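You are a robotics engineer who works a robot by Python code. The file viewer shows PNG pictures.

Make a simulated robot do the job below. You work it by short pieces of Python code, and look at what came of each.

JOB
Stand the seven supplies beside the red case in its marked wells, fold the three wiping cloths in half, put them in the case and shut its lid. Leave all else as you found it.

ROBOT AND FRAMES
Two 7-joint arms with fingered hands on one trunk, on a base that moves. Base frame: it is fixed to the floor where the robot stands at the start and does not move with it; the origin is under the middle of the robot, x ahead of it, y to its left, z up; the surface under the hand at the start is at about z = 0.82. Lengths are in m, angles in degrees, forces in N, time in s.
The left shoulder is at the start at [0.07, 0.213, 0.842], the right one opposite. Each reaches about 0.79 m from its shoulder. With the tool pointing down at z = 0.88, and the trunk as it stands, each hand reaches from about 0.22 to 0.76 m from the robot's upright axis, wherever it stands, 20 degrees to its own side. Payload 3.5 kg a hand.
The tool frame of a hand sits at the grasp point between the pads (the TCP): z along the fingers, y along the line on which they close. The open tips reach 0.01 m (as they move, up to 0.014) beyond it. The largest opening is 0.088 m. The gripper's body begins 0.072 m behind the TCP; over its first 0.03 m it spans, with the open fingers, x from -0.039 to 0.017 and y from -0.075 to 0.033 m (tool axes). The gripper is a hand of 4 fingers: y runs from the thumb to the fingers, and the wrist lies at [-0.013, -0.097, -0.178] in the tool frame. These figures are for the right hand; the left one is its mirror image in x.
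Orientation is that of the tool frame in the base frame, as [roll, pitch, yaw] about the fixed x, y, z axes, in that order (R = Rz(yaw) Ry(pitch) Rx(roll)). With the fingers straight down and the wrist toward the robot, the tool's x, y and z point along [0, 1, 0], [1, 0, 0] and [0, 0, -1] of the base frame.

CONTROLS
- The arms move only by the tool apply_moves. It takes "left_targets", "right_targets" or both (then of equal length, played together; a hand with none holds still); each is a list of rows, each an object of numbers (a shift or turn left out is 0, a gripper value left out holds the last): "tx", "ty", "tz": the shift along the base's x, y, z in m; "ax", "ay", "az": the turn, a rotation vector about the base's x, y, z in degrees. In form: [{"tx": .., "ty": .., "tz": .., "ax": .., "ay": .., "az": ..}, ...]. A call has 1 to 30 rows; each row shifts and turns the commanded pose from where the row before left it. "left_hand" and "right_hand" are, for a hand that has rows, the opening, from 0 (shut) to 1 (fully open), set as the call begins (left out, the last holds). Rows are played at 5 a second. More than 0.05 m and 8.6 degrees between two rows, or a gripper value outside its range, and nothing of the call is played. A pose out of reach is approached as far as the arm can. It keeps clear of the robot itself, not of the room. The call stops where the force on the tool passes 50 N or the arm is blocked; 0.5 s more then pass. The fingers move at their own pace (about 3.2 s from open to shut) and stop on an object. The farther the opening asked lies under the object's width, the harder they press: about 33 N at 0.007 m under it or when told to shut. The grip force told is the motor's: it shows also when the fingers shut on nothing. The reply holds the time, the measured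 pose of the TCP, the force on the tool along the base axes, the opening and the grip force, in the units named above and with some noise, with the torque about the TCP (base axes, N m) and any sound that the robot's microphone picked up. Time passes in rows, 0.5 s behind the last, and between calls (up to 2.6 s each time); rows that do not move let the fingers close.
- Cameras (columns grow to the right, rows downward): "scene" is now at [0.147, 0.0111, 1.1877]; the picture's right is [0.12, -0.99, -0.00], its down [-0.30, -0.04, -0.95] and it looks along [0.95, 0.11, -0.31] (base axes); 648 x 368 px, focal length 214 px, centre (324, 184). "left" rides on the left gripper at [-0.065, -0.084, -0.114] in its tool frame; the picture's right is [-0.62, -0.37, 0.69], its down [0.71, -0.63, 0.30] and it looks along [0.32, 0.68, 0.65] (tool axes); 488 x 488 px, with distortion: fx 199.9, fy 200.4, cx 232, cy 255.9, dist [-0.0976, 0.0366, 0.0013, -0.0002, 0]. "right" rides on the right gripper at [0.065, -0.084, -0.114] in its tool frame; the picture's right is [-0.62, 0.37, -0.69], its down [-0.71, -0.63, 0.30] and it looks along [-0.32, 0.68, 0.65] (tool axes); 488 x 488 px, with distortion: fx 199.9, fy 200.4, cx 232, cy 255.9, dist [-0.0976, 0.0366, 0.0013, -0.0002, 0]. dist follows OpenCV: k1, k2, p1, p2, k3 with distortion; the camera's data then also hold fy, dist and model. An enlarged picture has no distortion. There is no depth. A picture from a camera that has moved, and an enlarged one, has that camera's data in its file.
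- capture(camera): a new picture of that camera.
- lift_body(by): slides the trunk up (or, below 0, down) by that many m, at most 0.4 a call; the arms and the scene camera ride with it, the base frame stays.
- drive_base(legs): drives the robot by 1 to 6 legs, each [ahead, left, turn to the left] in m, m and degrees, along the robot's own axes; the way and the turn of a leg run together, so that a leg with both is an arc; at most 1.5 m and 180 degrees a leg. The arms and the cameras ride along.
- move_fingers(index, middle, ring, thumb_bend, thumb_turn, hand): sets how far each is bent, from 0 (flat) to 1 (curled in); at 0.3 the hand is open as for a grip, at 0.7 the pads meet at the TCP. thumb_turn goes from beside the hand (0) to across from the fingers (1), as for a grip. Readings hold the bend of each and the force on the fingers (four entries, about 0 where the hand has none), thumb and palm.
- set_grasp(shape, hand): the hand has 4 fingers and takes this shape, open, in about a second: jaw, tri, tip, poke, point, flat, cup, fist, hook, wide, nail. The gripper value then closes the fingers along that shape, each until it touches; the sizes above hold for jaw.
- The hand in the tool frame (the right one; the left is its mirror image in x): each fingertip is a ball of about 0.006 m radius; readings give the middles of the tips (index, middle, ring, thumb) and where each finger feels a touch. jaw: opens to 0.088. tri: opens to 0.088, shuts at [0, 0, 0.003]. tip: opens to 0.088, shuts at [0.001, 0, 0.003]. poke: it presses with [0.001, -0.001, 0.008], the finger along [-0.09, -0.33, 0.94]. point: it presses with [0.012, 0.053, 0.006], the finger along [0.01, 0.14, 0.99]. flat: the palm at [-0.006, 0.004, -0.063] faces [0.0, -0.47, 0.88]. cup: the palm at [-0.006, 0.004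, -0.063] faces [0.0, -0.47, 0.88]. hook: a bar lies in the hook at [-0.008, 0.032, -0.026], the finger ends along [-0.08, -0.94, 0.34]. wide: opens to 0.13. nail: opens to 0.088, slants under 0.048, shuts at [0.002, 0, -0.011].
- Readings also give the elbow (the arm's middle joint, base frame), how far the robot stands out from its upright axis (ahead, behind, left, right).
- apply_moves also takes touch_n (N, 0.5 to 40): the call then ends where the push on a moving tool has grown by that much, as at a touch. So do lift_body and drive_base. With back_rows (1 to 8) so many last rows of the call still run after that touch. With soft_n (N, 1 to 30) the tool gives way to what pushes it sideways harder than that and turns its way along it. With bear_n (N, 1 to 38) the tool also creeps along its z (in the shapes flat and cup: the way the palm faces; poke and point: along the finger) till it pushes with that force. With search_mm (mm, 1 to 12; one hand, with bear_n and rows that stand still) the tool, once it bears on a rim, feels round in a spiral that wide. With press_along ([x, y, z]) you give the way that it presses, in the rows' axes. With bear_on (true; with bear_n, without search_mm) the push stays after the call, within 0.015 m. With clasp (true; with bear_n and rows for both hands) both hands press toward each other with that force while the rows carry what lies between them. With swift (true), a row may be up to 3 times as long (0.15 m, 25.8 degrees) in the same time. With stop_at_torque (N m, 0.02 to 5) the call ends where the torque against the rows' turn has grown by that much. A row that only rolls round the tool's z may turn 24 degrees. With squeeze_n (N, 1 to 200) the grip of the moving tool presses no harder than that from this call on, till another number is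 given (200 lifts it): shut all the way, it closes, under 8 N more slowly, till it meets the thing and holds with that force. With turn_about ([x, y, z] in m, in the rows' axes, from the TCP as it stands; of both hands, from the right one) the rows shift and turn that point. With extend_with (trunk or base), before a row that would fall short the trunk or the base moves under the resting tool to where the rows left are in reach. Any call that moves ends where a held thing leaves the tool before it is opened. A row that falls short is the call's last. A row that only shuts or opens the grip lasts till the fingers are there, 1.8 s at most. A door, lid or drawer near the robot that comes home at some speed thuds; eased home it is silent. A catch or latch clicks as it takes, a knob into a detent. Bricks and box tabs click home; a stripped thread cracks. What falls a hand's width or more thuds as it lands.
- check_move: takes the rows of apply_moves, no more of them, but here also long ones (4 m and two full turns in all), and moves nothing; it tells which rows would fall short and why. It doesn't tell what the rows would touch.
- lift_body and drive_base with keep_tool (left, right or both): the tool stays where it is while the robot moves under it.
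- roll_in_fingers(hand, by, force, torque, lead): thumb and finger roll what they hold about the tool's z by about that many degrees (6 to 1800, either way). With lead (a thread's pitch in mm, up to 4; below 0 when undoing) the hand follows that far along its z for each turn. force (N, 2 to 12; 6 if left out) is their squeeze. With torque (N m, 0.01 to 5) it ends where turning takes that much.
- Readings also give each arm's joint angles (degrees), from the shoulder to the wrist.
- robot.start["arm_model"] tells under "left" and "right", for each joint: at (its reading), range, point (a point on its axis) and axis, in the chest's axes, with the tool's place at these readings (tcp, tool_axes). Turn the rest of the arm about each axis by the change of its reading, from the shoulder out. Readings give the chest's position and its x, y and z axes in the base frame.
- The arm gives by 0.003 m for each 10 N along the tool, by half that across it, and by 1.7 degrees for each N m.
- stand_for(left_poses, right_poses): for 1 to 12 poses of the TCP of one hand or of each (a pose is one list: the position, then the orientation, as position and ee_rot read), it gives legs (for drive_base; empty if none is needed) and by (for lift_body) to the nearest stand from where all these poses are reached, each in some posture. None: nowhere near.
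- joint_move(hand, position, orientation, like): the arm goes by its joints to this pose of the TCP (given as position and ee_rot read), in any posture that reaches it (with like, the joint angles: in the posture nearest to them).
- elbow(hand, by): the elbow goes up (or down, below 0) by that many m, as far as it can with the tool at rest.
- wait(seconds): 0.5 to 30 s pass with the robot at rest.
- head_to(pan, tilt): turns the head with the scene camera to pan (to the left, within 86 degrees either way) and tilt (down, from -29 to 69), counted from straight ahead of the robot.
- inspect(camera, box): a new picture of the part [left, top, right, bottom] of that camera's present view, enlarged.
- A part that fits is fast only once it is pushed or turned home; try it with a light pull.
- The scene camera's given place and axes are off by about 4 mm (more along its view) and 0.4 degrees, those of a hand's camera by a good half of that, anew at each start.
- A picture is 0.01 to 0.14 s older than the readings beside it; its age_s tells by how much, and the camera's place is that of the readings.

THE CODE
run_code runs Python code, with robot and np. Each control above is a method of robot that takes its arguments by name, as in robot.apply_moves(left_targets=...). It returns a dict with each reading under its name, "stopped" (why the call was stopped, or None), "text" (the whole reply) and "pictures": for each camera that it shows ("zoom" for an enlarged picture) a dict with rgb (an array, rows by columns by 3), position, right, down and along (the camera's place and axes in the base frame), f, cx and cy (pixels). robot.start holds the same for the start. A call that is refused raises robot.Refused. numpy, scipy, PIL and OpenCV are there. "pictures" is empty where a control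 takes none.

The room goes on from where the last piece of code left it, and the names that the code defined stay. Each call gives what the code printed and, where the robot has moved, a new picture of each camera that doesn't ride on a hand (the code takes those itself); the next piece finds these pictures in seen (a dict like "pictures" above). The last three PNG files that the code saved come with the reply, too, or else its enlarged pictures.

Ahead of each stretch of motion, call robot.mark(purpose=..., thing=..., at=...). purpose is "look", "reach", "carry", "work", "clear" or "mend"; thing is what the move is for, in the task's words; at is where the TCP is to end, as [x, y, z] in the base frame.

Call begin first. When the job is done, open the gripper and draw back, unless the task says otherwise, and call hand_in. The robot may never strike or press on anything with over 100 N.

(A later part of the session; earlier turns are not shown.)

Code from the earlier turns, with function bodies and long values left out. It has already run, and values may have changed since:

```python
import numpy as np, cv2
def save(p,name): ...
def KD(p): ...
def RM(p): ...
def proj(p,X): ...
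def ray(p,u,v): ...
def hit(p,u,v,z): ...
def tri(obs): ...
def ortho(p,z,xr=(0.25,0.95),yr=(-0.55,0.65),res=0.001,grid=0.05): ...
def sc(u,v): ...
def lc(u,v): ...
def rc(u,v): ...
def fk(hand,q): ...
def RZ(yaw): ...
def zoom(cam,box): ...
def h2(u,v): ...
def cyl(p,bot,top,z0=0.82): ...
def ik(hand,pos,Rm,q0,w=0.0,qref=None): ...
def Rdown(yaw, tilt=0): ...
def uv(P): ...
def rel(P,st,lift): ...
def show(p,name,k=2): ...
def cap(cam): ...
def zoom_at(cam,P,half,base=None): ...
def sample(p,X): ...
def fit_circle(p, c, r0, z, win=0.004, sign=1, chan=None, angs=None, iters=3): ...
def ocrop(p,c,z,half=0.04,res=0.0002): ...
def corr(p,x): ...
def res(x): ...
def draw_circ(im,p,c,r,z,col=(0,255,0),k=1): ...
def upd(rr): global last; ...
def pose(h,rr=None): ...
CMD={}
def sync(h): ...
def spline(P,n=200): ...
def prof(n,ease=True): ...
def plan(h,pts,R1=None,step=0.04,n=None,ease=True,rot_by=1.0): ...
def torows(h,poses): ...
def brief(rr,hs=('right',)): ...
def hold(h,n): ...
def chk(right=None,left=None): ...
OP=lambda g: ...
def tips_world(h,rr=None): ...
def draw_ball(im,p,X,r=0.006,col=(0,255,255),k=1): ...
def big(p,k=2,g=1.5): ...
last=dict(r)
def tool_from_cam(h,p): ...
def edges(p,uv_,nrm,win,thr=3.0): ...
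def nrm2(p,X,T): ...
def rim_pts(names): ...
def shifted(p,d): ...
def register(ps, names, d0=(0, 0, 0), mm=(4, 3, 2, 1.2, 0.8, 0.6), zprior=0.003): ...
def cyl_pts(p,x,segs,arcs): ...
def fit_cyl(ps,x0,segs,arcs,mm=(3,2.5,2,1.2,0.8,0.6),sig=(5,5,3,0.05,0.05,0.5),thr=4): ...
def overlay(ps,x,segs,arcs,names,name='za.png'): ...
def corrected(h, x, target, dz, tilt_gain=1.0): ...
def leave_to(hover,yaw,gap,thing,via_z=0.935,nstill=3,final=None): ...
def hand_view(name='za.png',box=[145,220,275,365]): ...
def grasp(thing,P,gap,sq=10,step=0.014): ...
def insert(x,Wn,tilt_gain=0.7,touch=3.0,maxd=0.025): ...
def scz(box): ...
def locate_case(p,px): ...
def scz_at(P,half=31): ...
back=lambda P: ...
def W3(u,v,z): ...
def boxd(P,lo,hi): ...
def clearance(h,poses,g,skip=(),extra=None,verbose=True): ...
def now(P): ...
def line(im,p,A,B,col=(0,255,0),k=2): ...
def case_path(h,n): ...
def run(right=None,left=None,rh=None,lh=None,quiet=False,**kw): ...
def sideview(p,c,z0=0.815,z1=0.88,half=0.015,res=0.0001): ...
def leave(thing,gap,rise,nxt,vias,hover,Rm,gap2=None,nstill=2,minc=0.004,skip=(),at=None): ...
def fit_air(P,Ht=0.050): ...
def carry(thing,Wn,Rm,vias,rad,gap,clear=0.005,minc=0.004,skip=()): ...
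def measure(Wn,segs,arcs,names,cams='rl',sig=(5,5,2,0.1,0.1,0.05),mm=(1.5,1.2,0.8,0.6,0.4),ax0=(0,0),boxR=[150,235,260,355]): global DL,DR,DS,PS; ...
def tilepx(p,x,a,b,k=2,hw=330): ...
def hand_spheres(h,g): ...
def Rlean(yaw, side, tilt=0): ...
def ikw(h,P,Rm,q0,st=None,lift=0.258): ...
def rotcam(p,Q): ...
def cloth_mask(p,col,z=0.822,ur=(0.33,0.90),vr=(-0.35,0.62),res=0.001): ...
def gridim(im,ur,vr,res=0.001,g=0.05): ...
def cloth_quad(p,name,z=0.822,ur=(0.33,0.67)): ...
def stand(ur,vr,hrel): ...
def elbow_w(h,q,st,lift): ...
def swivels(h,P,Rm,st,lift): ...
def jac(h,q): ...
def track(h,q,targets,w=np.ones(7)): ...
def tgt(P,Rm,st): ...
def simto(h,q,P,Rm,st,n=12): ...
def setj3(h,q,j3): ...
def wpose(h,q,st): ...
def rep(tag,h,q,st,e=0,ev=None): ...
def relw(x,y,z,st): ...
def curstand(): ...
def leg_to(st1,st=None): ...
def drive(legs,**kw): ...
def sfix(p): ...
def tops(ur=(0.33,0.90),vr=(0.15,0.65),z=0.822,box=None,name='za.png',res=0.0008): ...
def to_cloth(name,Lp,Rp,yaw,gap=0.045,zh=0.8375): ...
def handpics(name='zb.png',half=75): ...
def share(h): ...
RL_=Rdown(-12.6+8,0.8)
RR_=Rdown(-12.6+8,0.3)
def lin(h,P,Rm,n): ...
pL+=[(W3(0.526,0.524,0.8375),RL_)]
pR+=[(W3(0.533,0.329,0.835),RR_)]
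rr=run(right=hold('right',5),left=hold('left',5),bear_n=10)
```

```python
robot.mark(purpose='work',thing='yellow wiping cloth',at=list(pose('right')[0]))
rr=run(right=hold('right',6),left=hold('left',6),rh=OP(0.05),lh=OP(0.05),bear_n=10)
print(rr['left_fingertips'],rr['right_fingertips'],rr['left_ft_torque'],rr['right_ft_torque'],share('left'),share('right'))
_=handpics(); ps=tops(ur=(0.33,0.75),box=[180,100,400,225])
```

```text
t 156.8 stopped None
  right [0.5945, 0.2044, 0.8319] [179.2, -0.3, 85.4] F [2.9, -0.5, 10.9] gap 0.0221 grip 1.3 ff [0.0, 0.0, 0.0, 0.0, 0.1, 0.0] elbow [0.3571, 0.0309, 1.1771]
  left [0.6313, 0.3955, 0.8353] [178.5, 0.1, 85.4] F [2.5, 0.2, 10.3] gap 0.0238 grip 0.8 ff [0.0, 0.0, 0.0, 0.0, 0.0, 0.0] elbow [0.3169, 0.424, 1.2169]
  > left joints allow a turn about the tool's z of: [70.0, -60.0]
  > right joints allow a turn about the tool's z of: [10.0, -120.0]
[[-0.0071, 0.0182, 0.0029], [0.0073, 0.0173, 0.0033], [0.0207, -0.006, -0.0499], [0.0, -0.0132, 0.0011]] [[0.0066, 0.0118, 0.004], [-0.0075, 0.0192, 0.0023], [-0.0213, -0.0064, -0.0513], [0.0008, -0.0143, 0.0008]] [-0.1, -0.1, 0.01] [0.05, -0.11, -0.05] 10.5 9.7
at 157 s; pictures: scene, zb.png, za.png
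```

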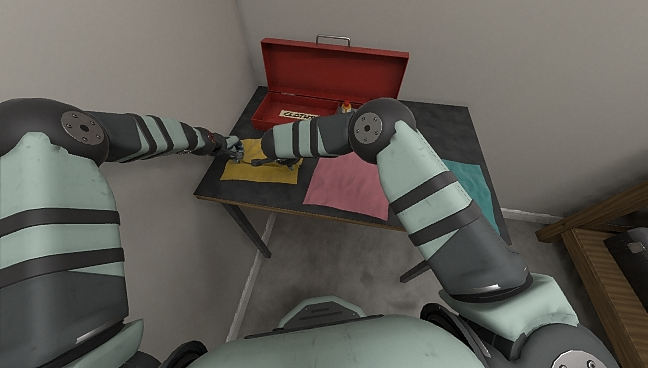

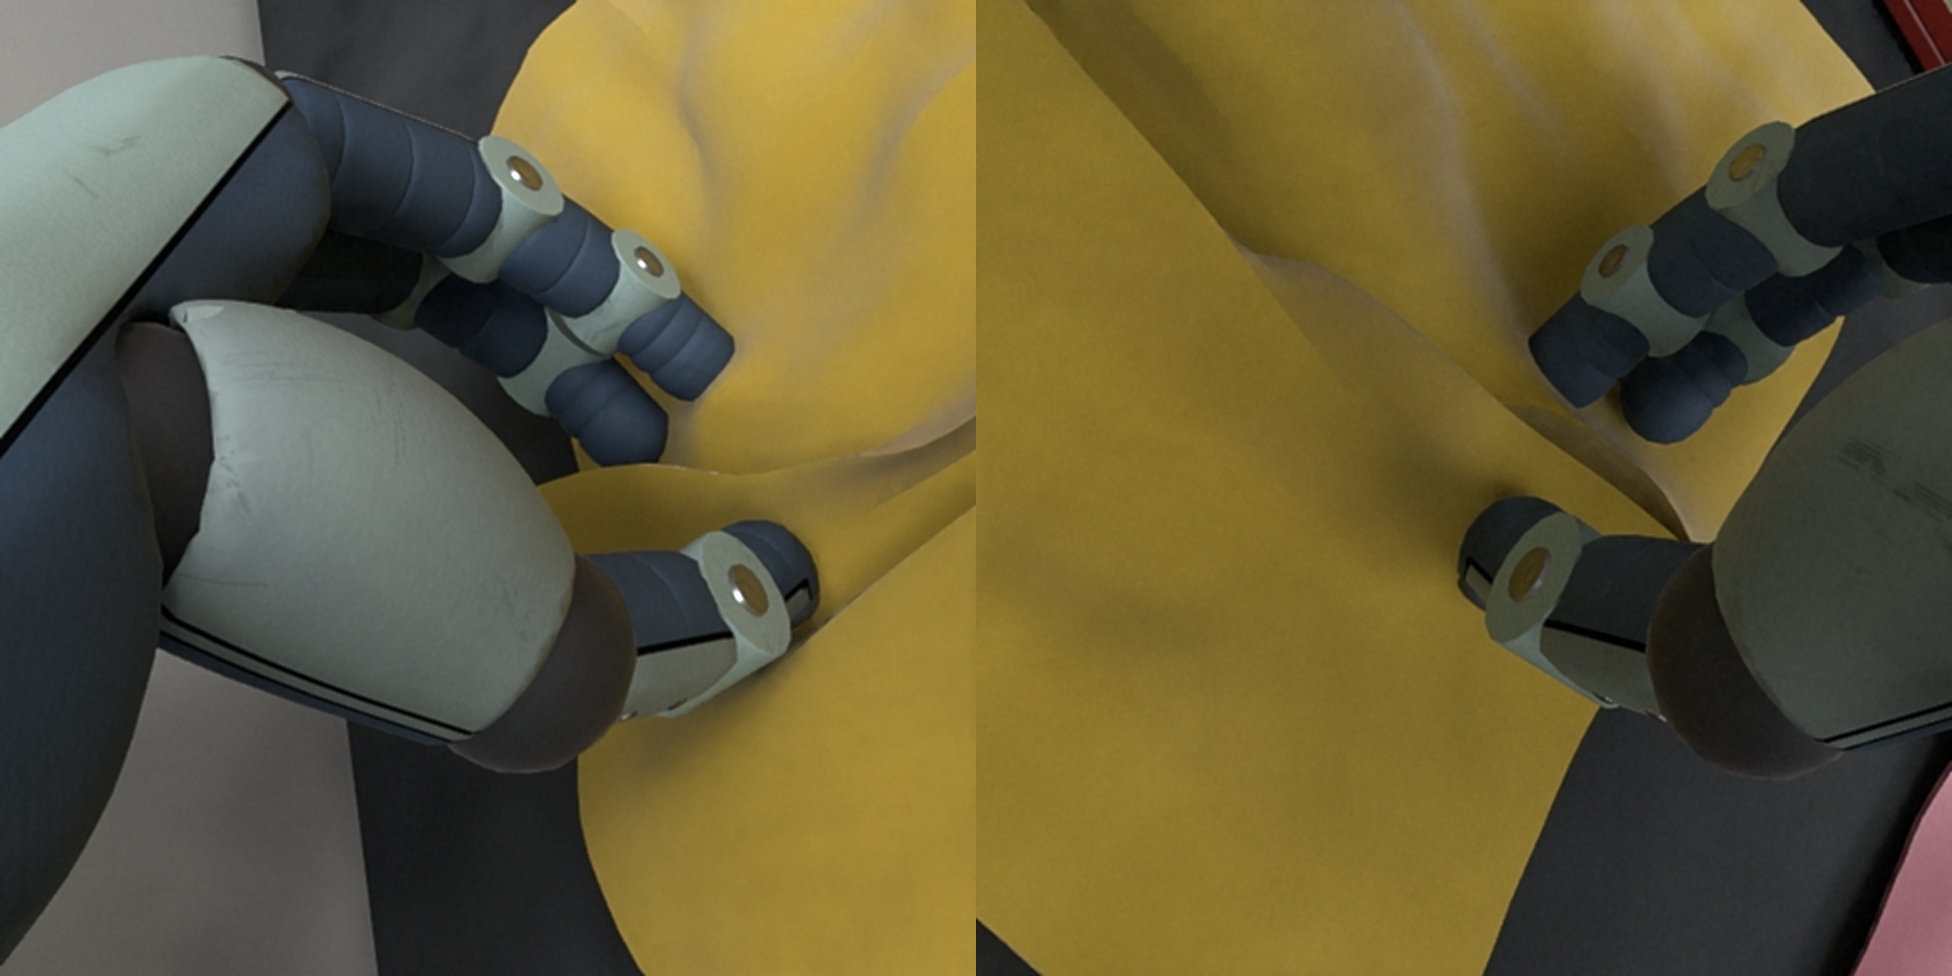

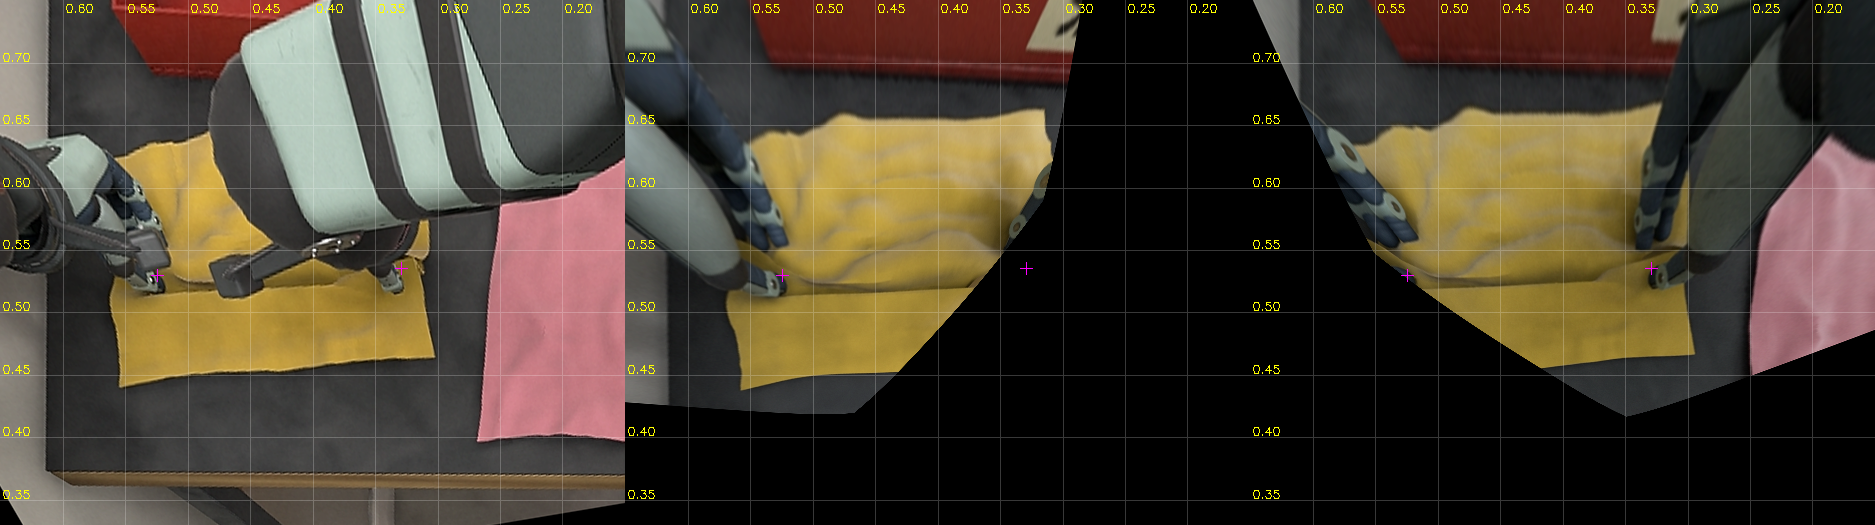

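```python
robot.mark(purpose='mend',thing='yellow wiping cloth',at=list(pose('right')[0]))
rr=run(right=hold('right',11),rh=OP(0.086),bear_n=8)
print(rr['right_fingertips'],share('right'),rr['left_wrist_force'],rr['left_finger_gap'])
_=handpics(); ps=tops(ur=(0.33,0.75),box=[180,100,400,225])
```

```text
t 160.0 stopped None
  right [0.5926, 0.2048, 0.8309] [179.3, 0.0, 85.5] F [0.1, -0.4, 8.3] gap 0.081 grip 0.9 ff [0.1, 0.0, 0.0, 0.0, 0.1, 0.0] elbow [0.3571, 0.0321, 1.1768]
  > right joints allow a turn about the tool's z of: [10.0, -120.0]
[[0.0068, 0.046, 0.0035], [-0.0069, 0.0509, 0.0022], [-0.0211, -0.0058, -0.0487], [0.0007, -0.0494, 0.0013]] 14.7 [2.6, -0.4, 10.4] 0.0232
at 160 s; pictures: scene, zb.png, za.png
```

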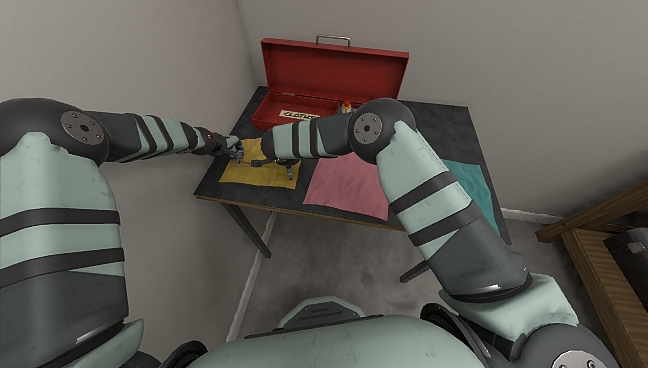

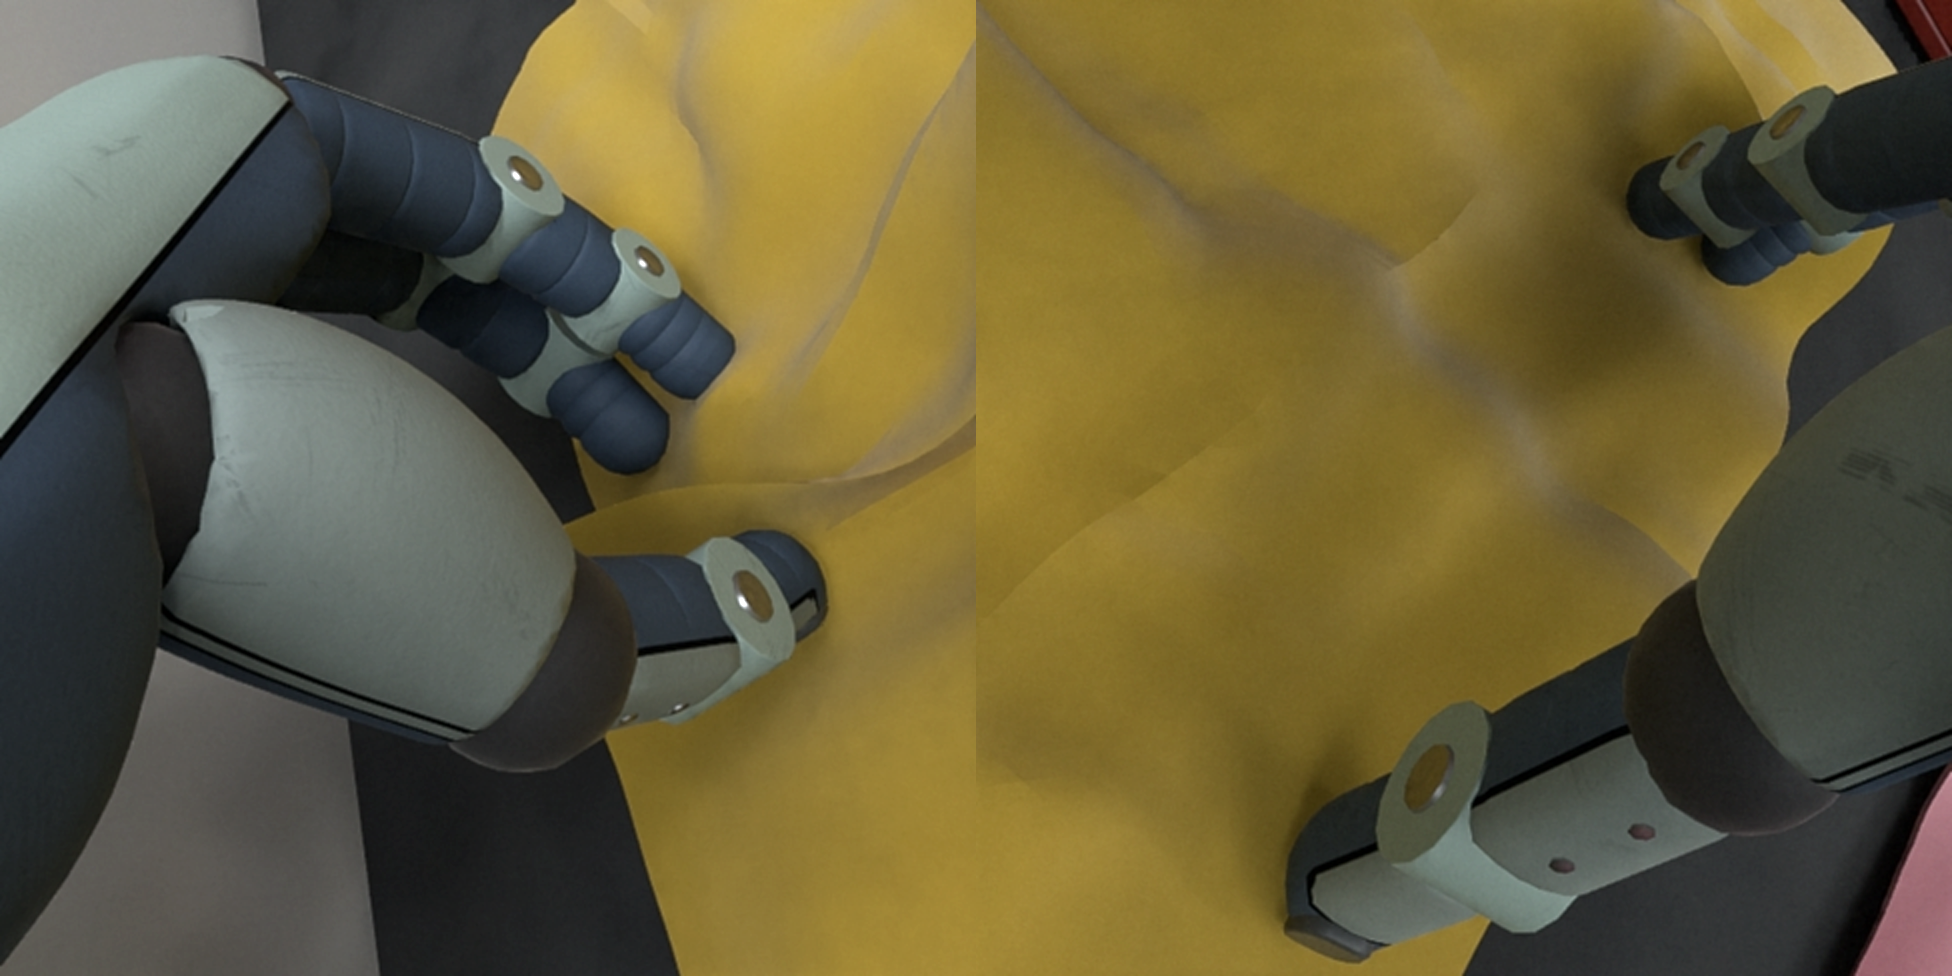

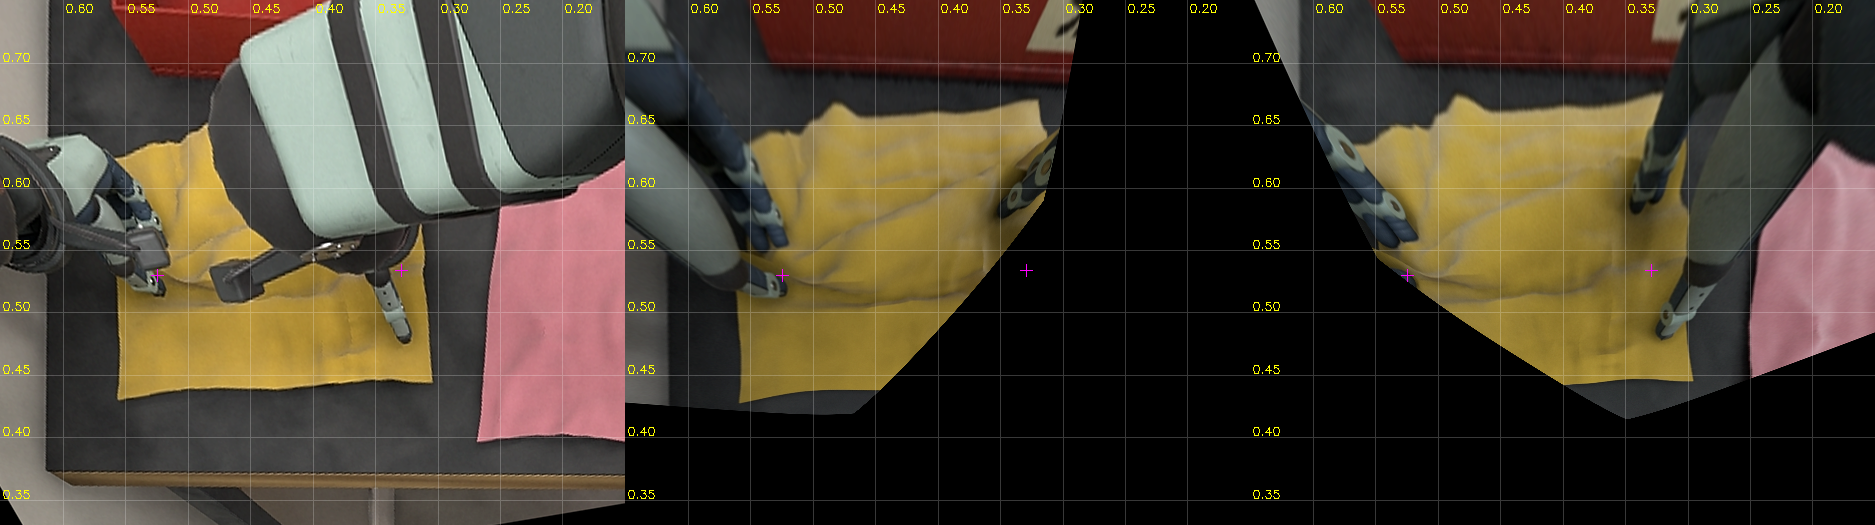

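```python
p0=CMD['right'][0]; Tg=W3(0.565,0.332,p0[2]+0.004)
robot.mark(purpose='mend',thing='yellow wiping cloth',at=list(Tg))
pR=[(p0+[0,0,0.014],RR_),(p0+[0,0,0.026],RR_),((p0+Tg)/2+[0,0,0.028],RR_),(Tg+[0,0,0.022],RR_),(Tg+[0,0,0.011],RR_),(Tg+[0,0,0.003],RR_)]
rr=run(right=pR,rh=OP(0.082))
robot.mark(purpose='work',thing='yellow wiping cloth',at=list(Tg))
rr=run(right=hold('right',5),bear_n=10); print(share('right'))
ps=tops(ur=(0.33,0.75),box=[180,100,400,225],name='zc.png')
rr=run(right=hold('right',15),left=hold('left',15),rh=0,lh=0,bear_n=10,squeeze_n=10)
print(rr['left_fingertips'],rr['right_fingertips'],share('left'),share('right'))
_=handpics(); ps=tops(ur=(0.33,0.75),box=[180,100,400,225])
```

```text
WARNING right off by 5.2 mm
t 162.3 stopped None
  right [0.6225, 0.2008, 0.8329] [179.9, 0.0, 85.6] F [0.0, 0.2, 1.9] gap 0.0812 grip 0.1 ff [0.1, 0.1, 0.1, 0.0, 0.0, 0.1] elbow [0.359, 0.0349, 1.165]
  > right joints allow a turn about the tool's z of: [10.0, -100.0]
t 163.8 stopped None
  right [0.6229, 0.2008, 0.8319] [179.2, 0.0, 85.5] F [-1.0, 0.1, 10.9] gap 0.0839 grip 0.0 ff [0.0, 0.1, 0.1, 0.1, 0.0, 0.1] elbow [0.3589, 0.036, 1.1638]
  > right joints allow a turn about the tool's z of: [10.0, -100.0]
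16.8
t 168.7 stopped None
  right [0.6194, 0.2022, 0.8321] [-179.6, -0.1, 85.7] F [-6.2, 0.9, 11.2] gap 0.0086 grip 9.8 ff [0.0, 0.0, 0.1, 0.1, 0.0, 0.1] elbow [0.3589, 0.036, 1.1638]
  left [0.631, 0.3943, 0.8357] [178.3, 0.2, 85.4] F [4.3, -1.6, 10.0] gap 0.0095 grip 9.9 ff [0.0, 0.1, 0.0, 0.0, 0.0, 0.0] elbow [0.317, 0.424, 1.2159]
  > left joints allow a turn about the tool's z of: [70.0, -60.0]
  > right joints allow a turn about the tool's z of: [10.0, -100.0]
[[-0.0074, 0.0121, 0.0029], [0.0078, 0.0092, 0.0023], [0.0212, -0.0032, -0.0552], [-0.0011, -0.004, 0.0]] [[0.0052, -0.0016, 0.0026], [-0.0064, 0.0053, 0.0008], [-0.0206, -0.0041, -0.0552], [0.0002, -0.0172, 0.0023]] 9.5 -27.7
at 169 s; pictures: scene, zc.png, zb.png, za.png
```

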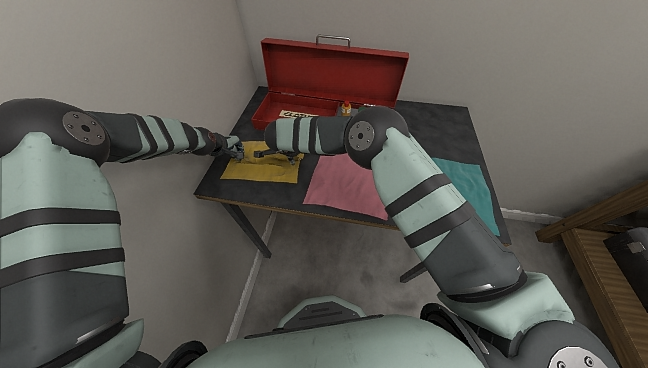

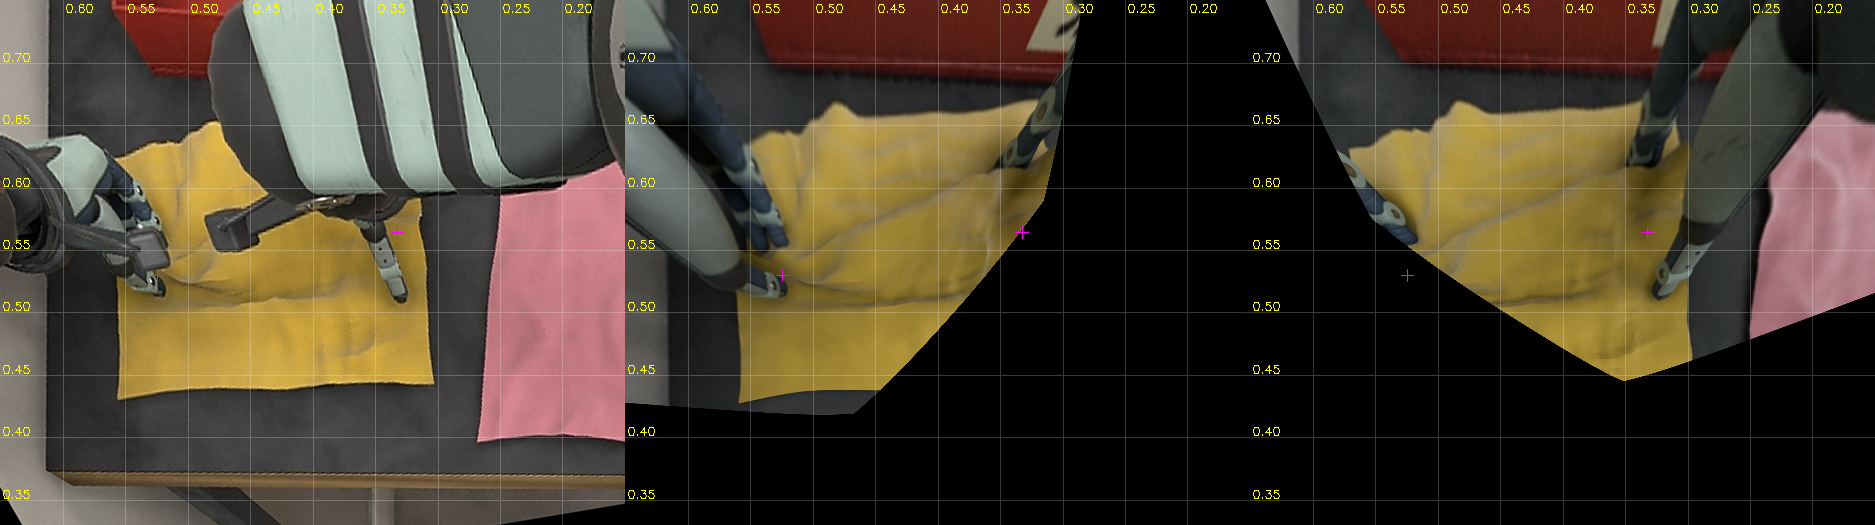

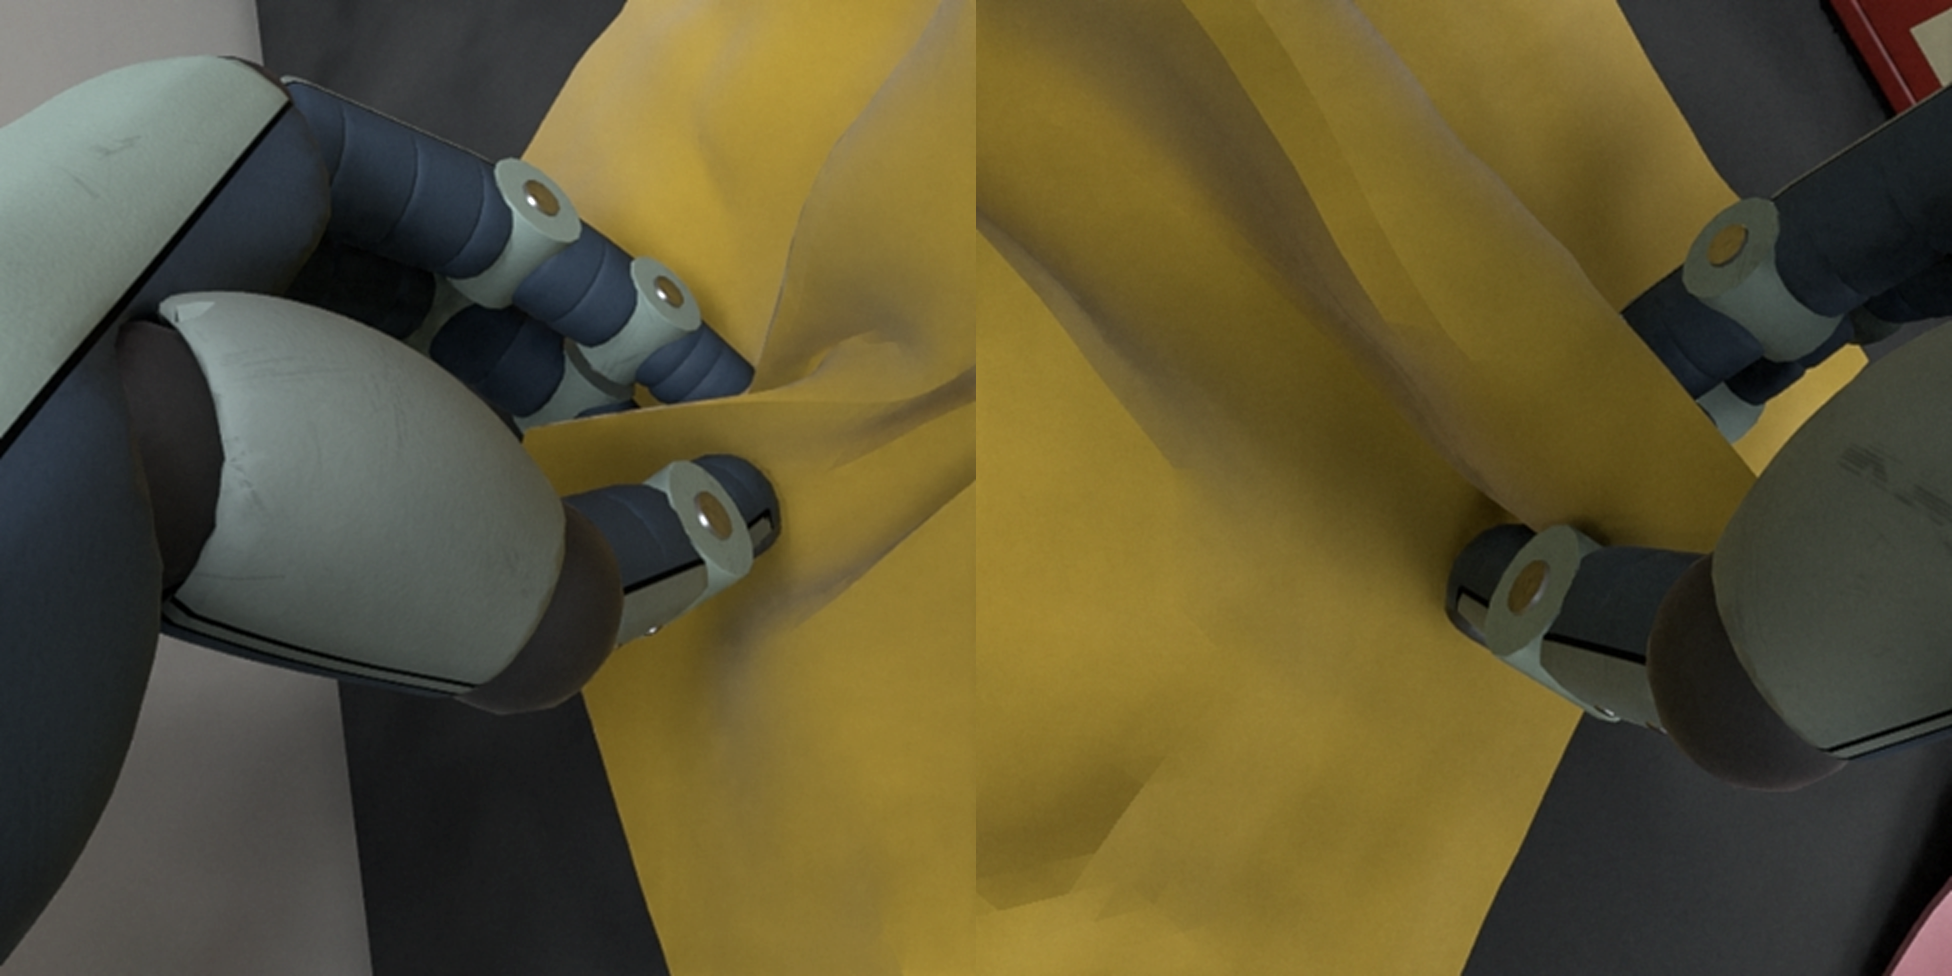

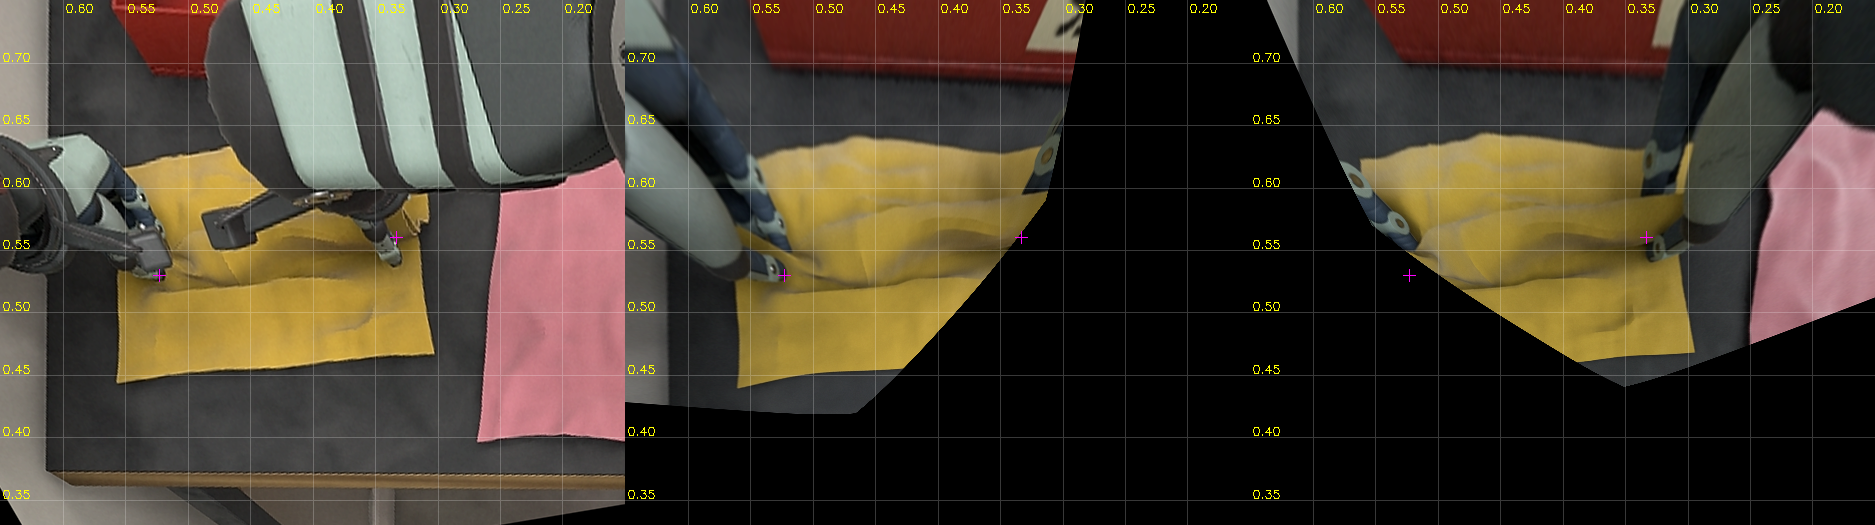

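```python
robot.mark(purpose='work',thing='yellow wiping cloth',at=list(W3(0.545,0.325,0.93)))
def ease_rows(h):
    p,Rm=CMD[h]; return [(p+[0,0,z],Rm) for z in (0.002,0.004,0.005,0.006,0.006,0.007,0.012,0.02)]
rr=run(right=ease_rows('right'),left=ease_rows('left'))
print(rr['left_fingertips'],rr['right_fingertips'])
_=handpics()
```

```text
WARNING right off by 5.5 mm
WARNING left off by 9.3 mm
t 170.8 stopped None
  right [0.6224, 0.2018, 0.8475] [-180.0, 0.0, 85.6] F [0.4, 0.1, 0.0] gap 0.0002 grip 9.6 ff [0.0, 0.1, 0.0, 0.1, 0.0, 0.0] elbow [0.356, 0.0339, 1.176]
  left [0.628, 0.3967, 0.8472] [179.4, 0.0, 85.4] F [-0.2, -0.1, -0.1] gap 0.0092 grip 9.5 ff [0.0, 0.0, 0.0, 0.0, 0.1, 0.0] elbow [0.311, 0.4239, 1.2281]
  > left joints allow a turn about the tool's z of: [70.0, -60.0]
  > right joints allow a turn about the tool's z of: [10.0, -100.0]
[[-0.0066, 0.0104, 0.0024], [0.0078, 0.0092, 0.0023], [0.0212, -0.0032, -0.0552], [-0.0011, -0.004, 0.0]] [[0.0073, -0.0018, 0.0021], [-0.0082, 0.0017, 0.0025], [-0.0206, -0.0041, -0.0552], [-0.0003, -0.0111, 0.0024]]
at 171 s; pictures: scene, zb.png
```

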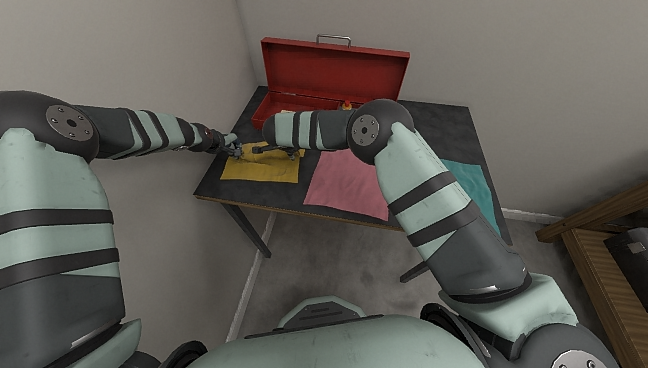

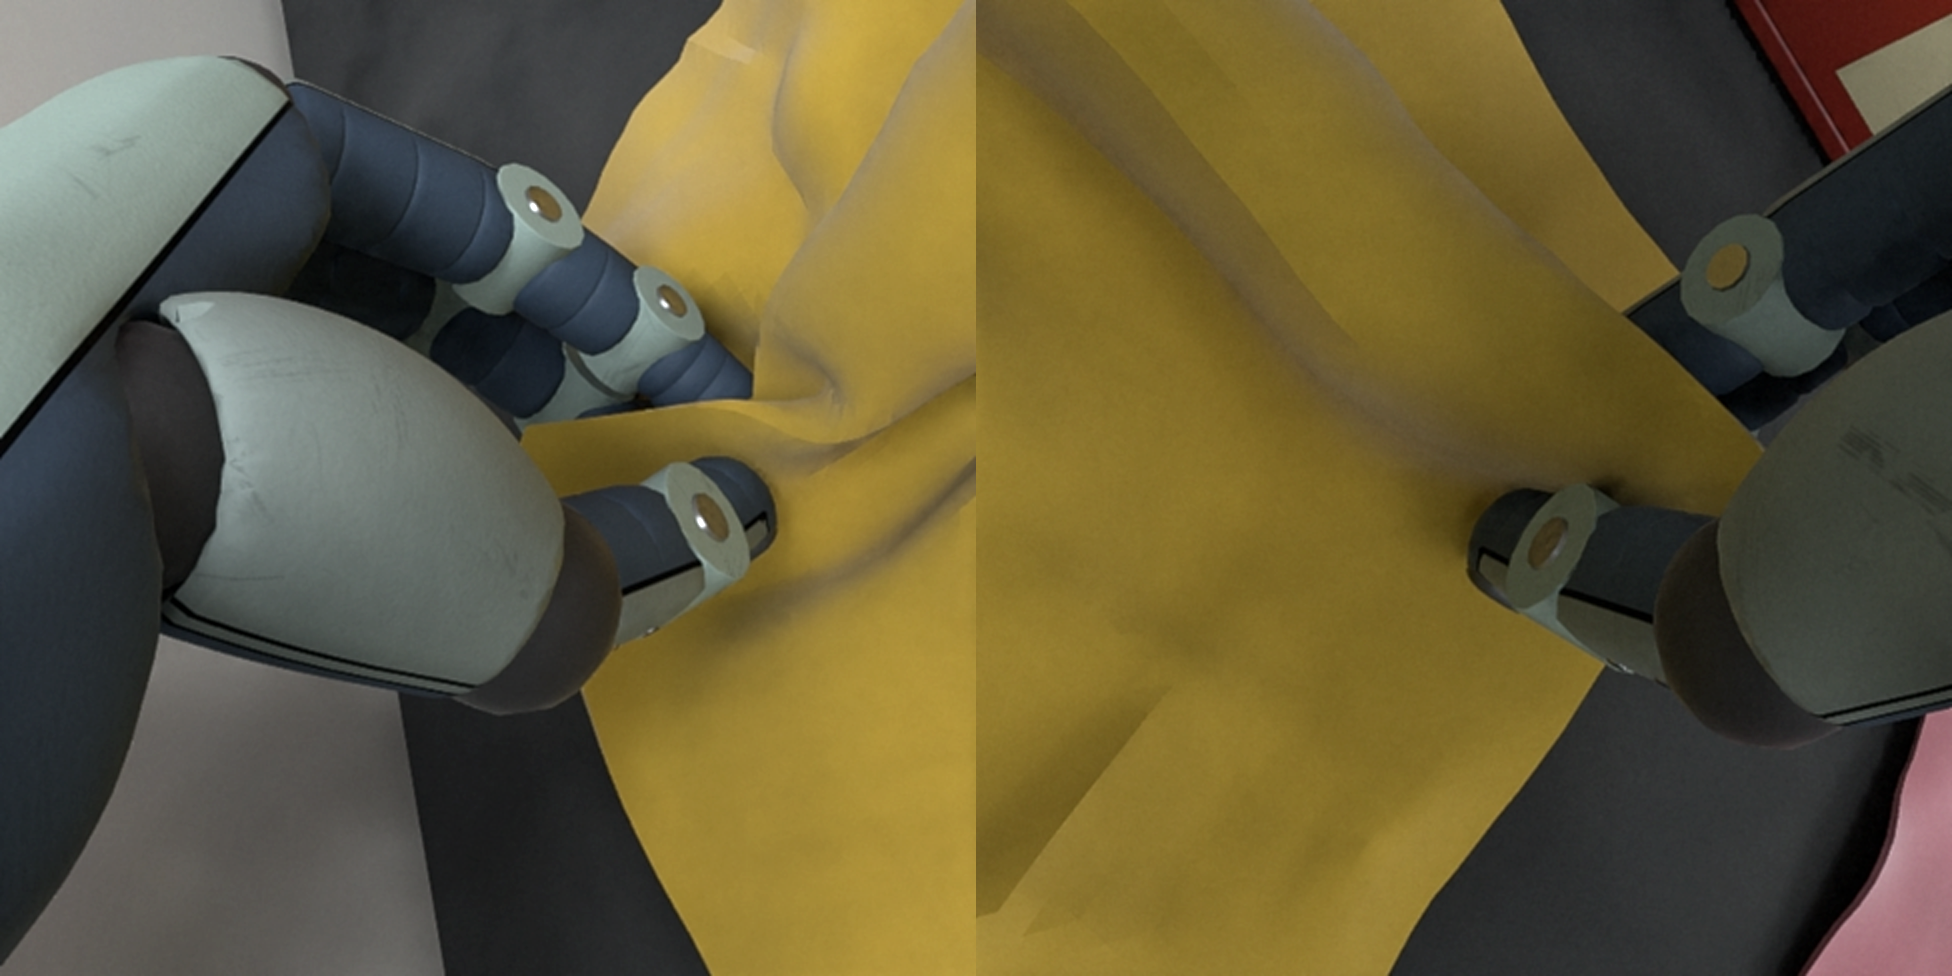

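```python
sync('left'); sync('right')
RL_=Rdown(-12.6+6); RR_=Rdown(-12.6+6)
pL=plan('left',[W3(0.535,0.518,0.885),W3(0.545,0.505,0.935)],RL_,n=7); pR=plan('right',[W3(0.555,0.326,0.885),W3(0.545,0.310,0.935)],RR_,n=7)
rr=run(right=pR,left=pL)
Zs=sfix(zoom('scene',[200,110,340,190])); show(big(Zs,2,1.3),'za.png',1)
Lc=cap('left'); Rc=cap('right'); show(np.hstack([big(Lc,2,1.3),big(Rc,2,1.3)]),'zb.png',1)
```

```text
t 173.5 stopped None
  right [0.5993, 0.1838, 0.9354] [180.0, 0.0, 83.6] F [0.7, 0.6, 0.2] gap 0.0 grip 9.8 ff [0.0, 0.0, 0.0, 0.1, 0.0, 0.0] elbow [0.3371, 0.0071, 1.244]
  left [0.643, 0.3739, 0.9356] [179.9, 0.0, 83.5] F [-0.2, -0.5, -0.4] gap 0.0092 grip 10.2 ff [0.1, 0.0, 0.0, 0.0, 0.1, 0.0] elbow [0.292, 0.406, 1.2689]
  > left joints allow a turn about the tool's z of: [70.0, -60.0]
  > right joints allow a turn about the tool's z of: [20.0, -120.0]
at 174 s; pictures: scene, za.png, zb.png
```

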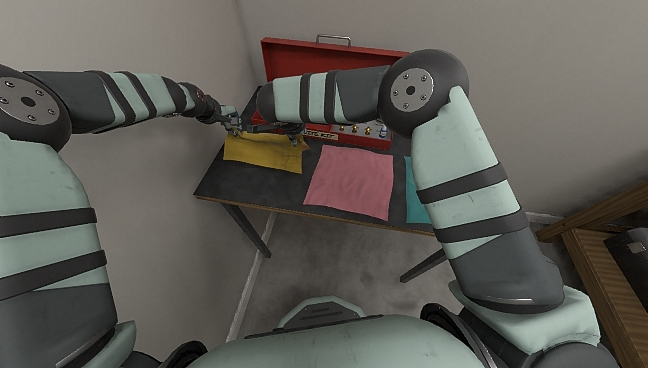

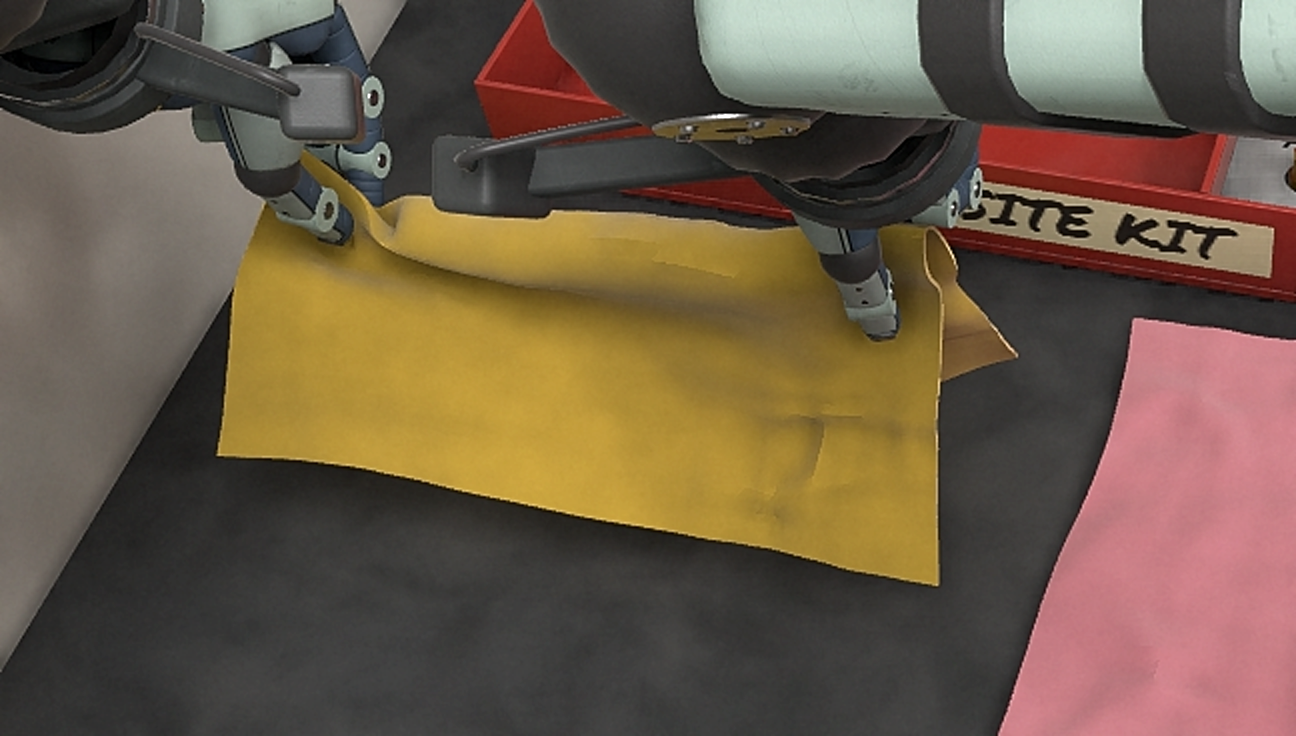

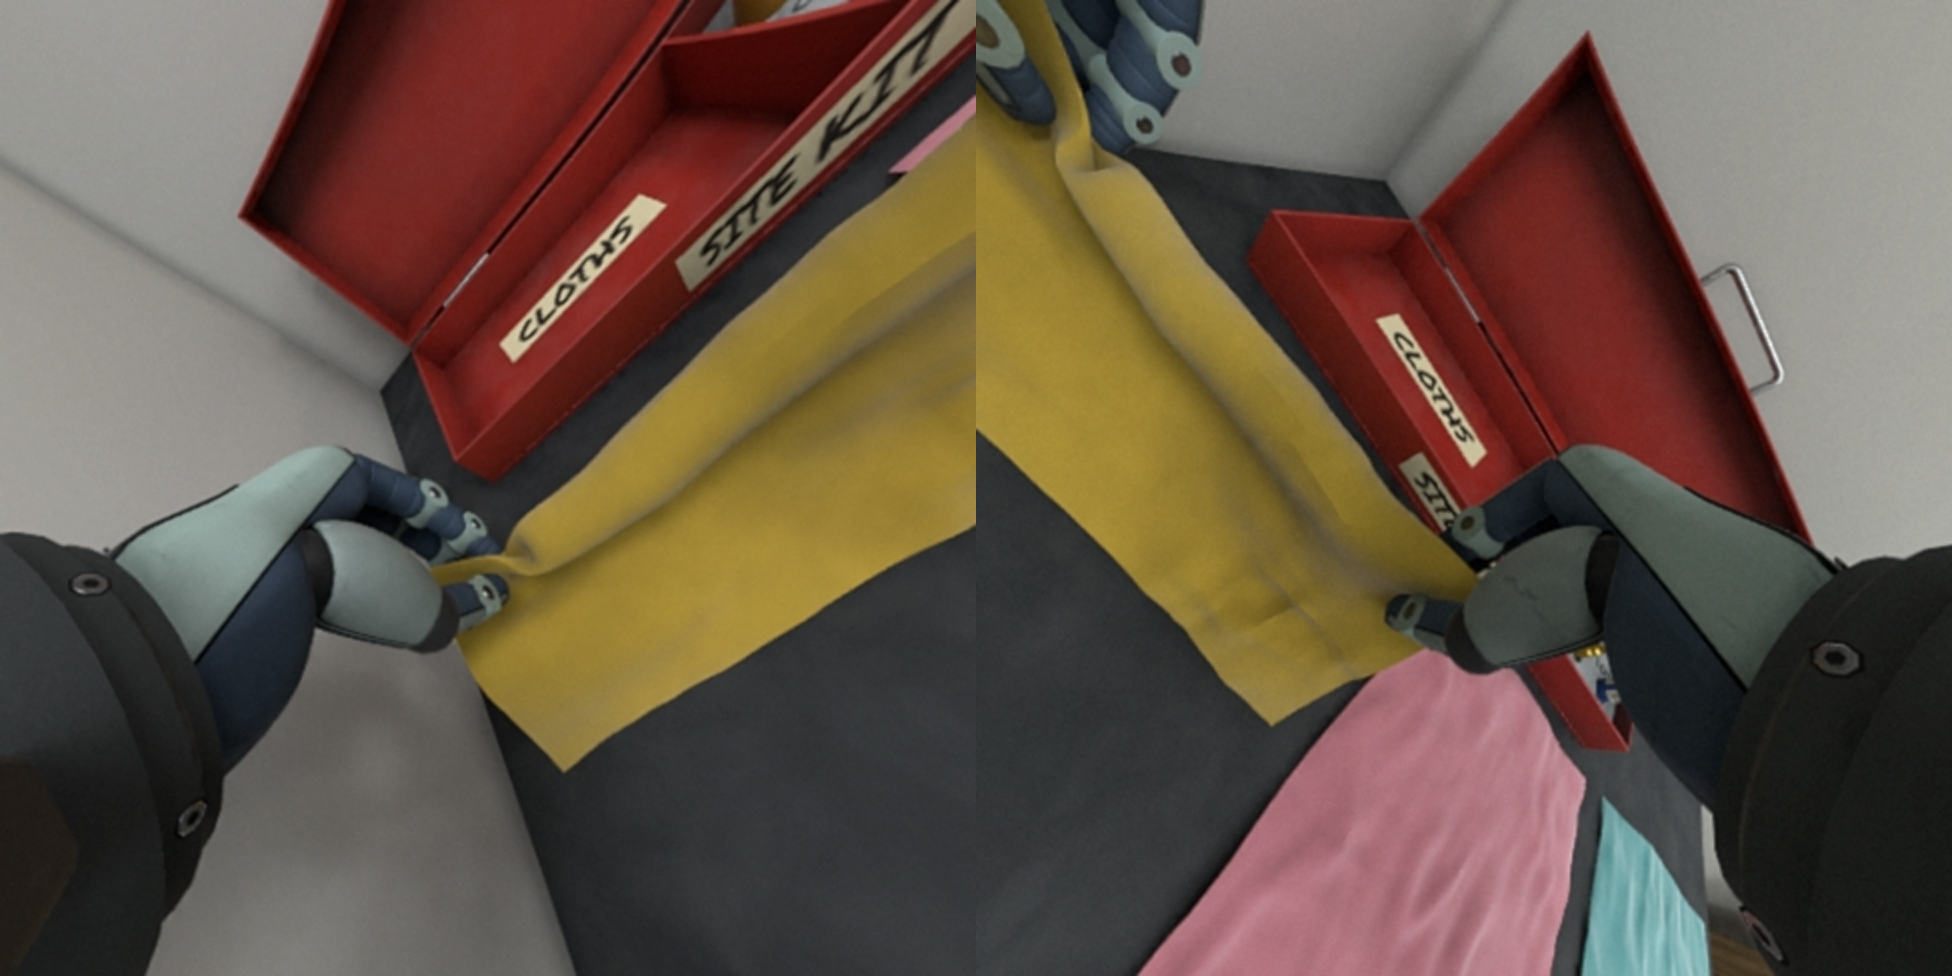

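```python
for n,o in dict(nearL=[(Zs,*h2(217,456)),(Lc,*h2(563,771))],nearR=[(Zs,*h2(938,585)),(Rc,*h2(1272-976,726))],FLcase=[(Zs,*h2(476,81)),(Lc,*h2(455,459)),(Rc,*h2(1273-976,211))],BLcase=[(Lc,*h2(411,349)),(Rc,*h2(1419-976,221))],divB=[(Lc,*h2(661,41))]*1+[(Lc,*h2(661,41))]).items():
    if n=='divB': print(n,uv(hit(*o[0],0.872))); continue
    P,e=tri(o); print(n,uv(P),e)
for z in (0.84,0.85,0.86,0.87,0.88): print('farR',uv(hit(Zs,*h2(1017,355),z)))
print('divF',uv(hit(Zs,*h2(1206,196),0.872)))
print(uv(tips_world('left')[3]),uv(tips_world('right')[3]))
print('model',[uv(now(W3(a,b,0.872))).round(3) for a,b in ((0.672,0.54),(0.848,0.54),(0.844,0.24),(0.676,0.24))])
```

```text
nearL [0.4853 0.5426 0.8736] [0.0009, 0.0009]
nearR [0.4934 0.2904 0.8462] [0.0022, 0.0022]
FLcase [0.7081 0.5349 0.858 ] [0.0029, 0.0012, 0.0031]
BLcase [0.9638 0.5407 0.8351] [0.0038, 0.0038]
divB [0.8522 0.2206 0.872 ]
farR [0.6068 0.2879 0.84  ]
farR [0.5977 0.2855 0.85  ]
farR [0.5885 0.283  0.86  ]
farR [0.5793 0.2805 0.87  ]
farR [0.5702 0.278  0.88  ]
divF [0.6697 0.2256 0.872 ]
[0.5421 0.5036 0.9356] [0.5338 0.3086 0.933 ]
model [array([0.687, 0.531, 0.872]), array([0.863, 0.522, 0.872]), array([0.843, 0.222, 0.872]), array([0.675, 0.231, 0.872])]
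at 174 s; pictures: none, as the robot has not moved
```

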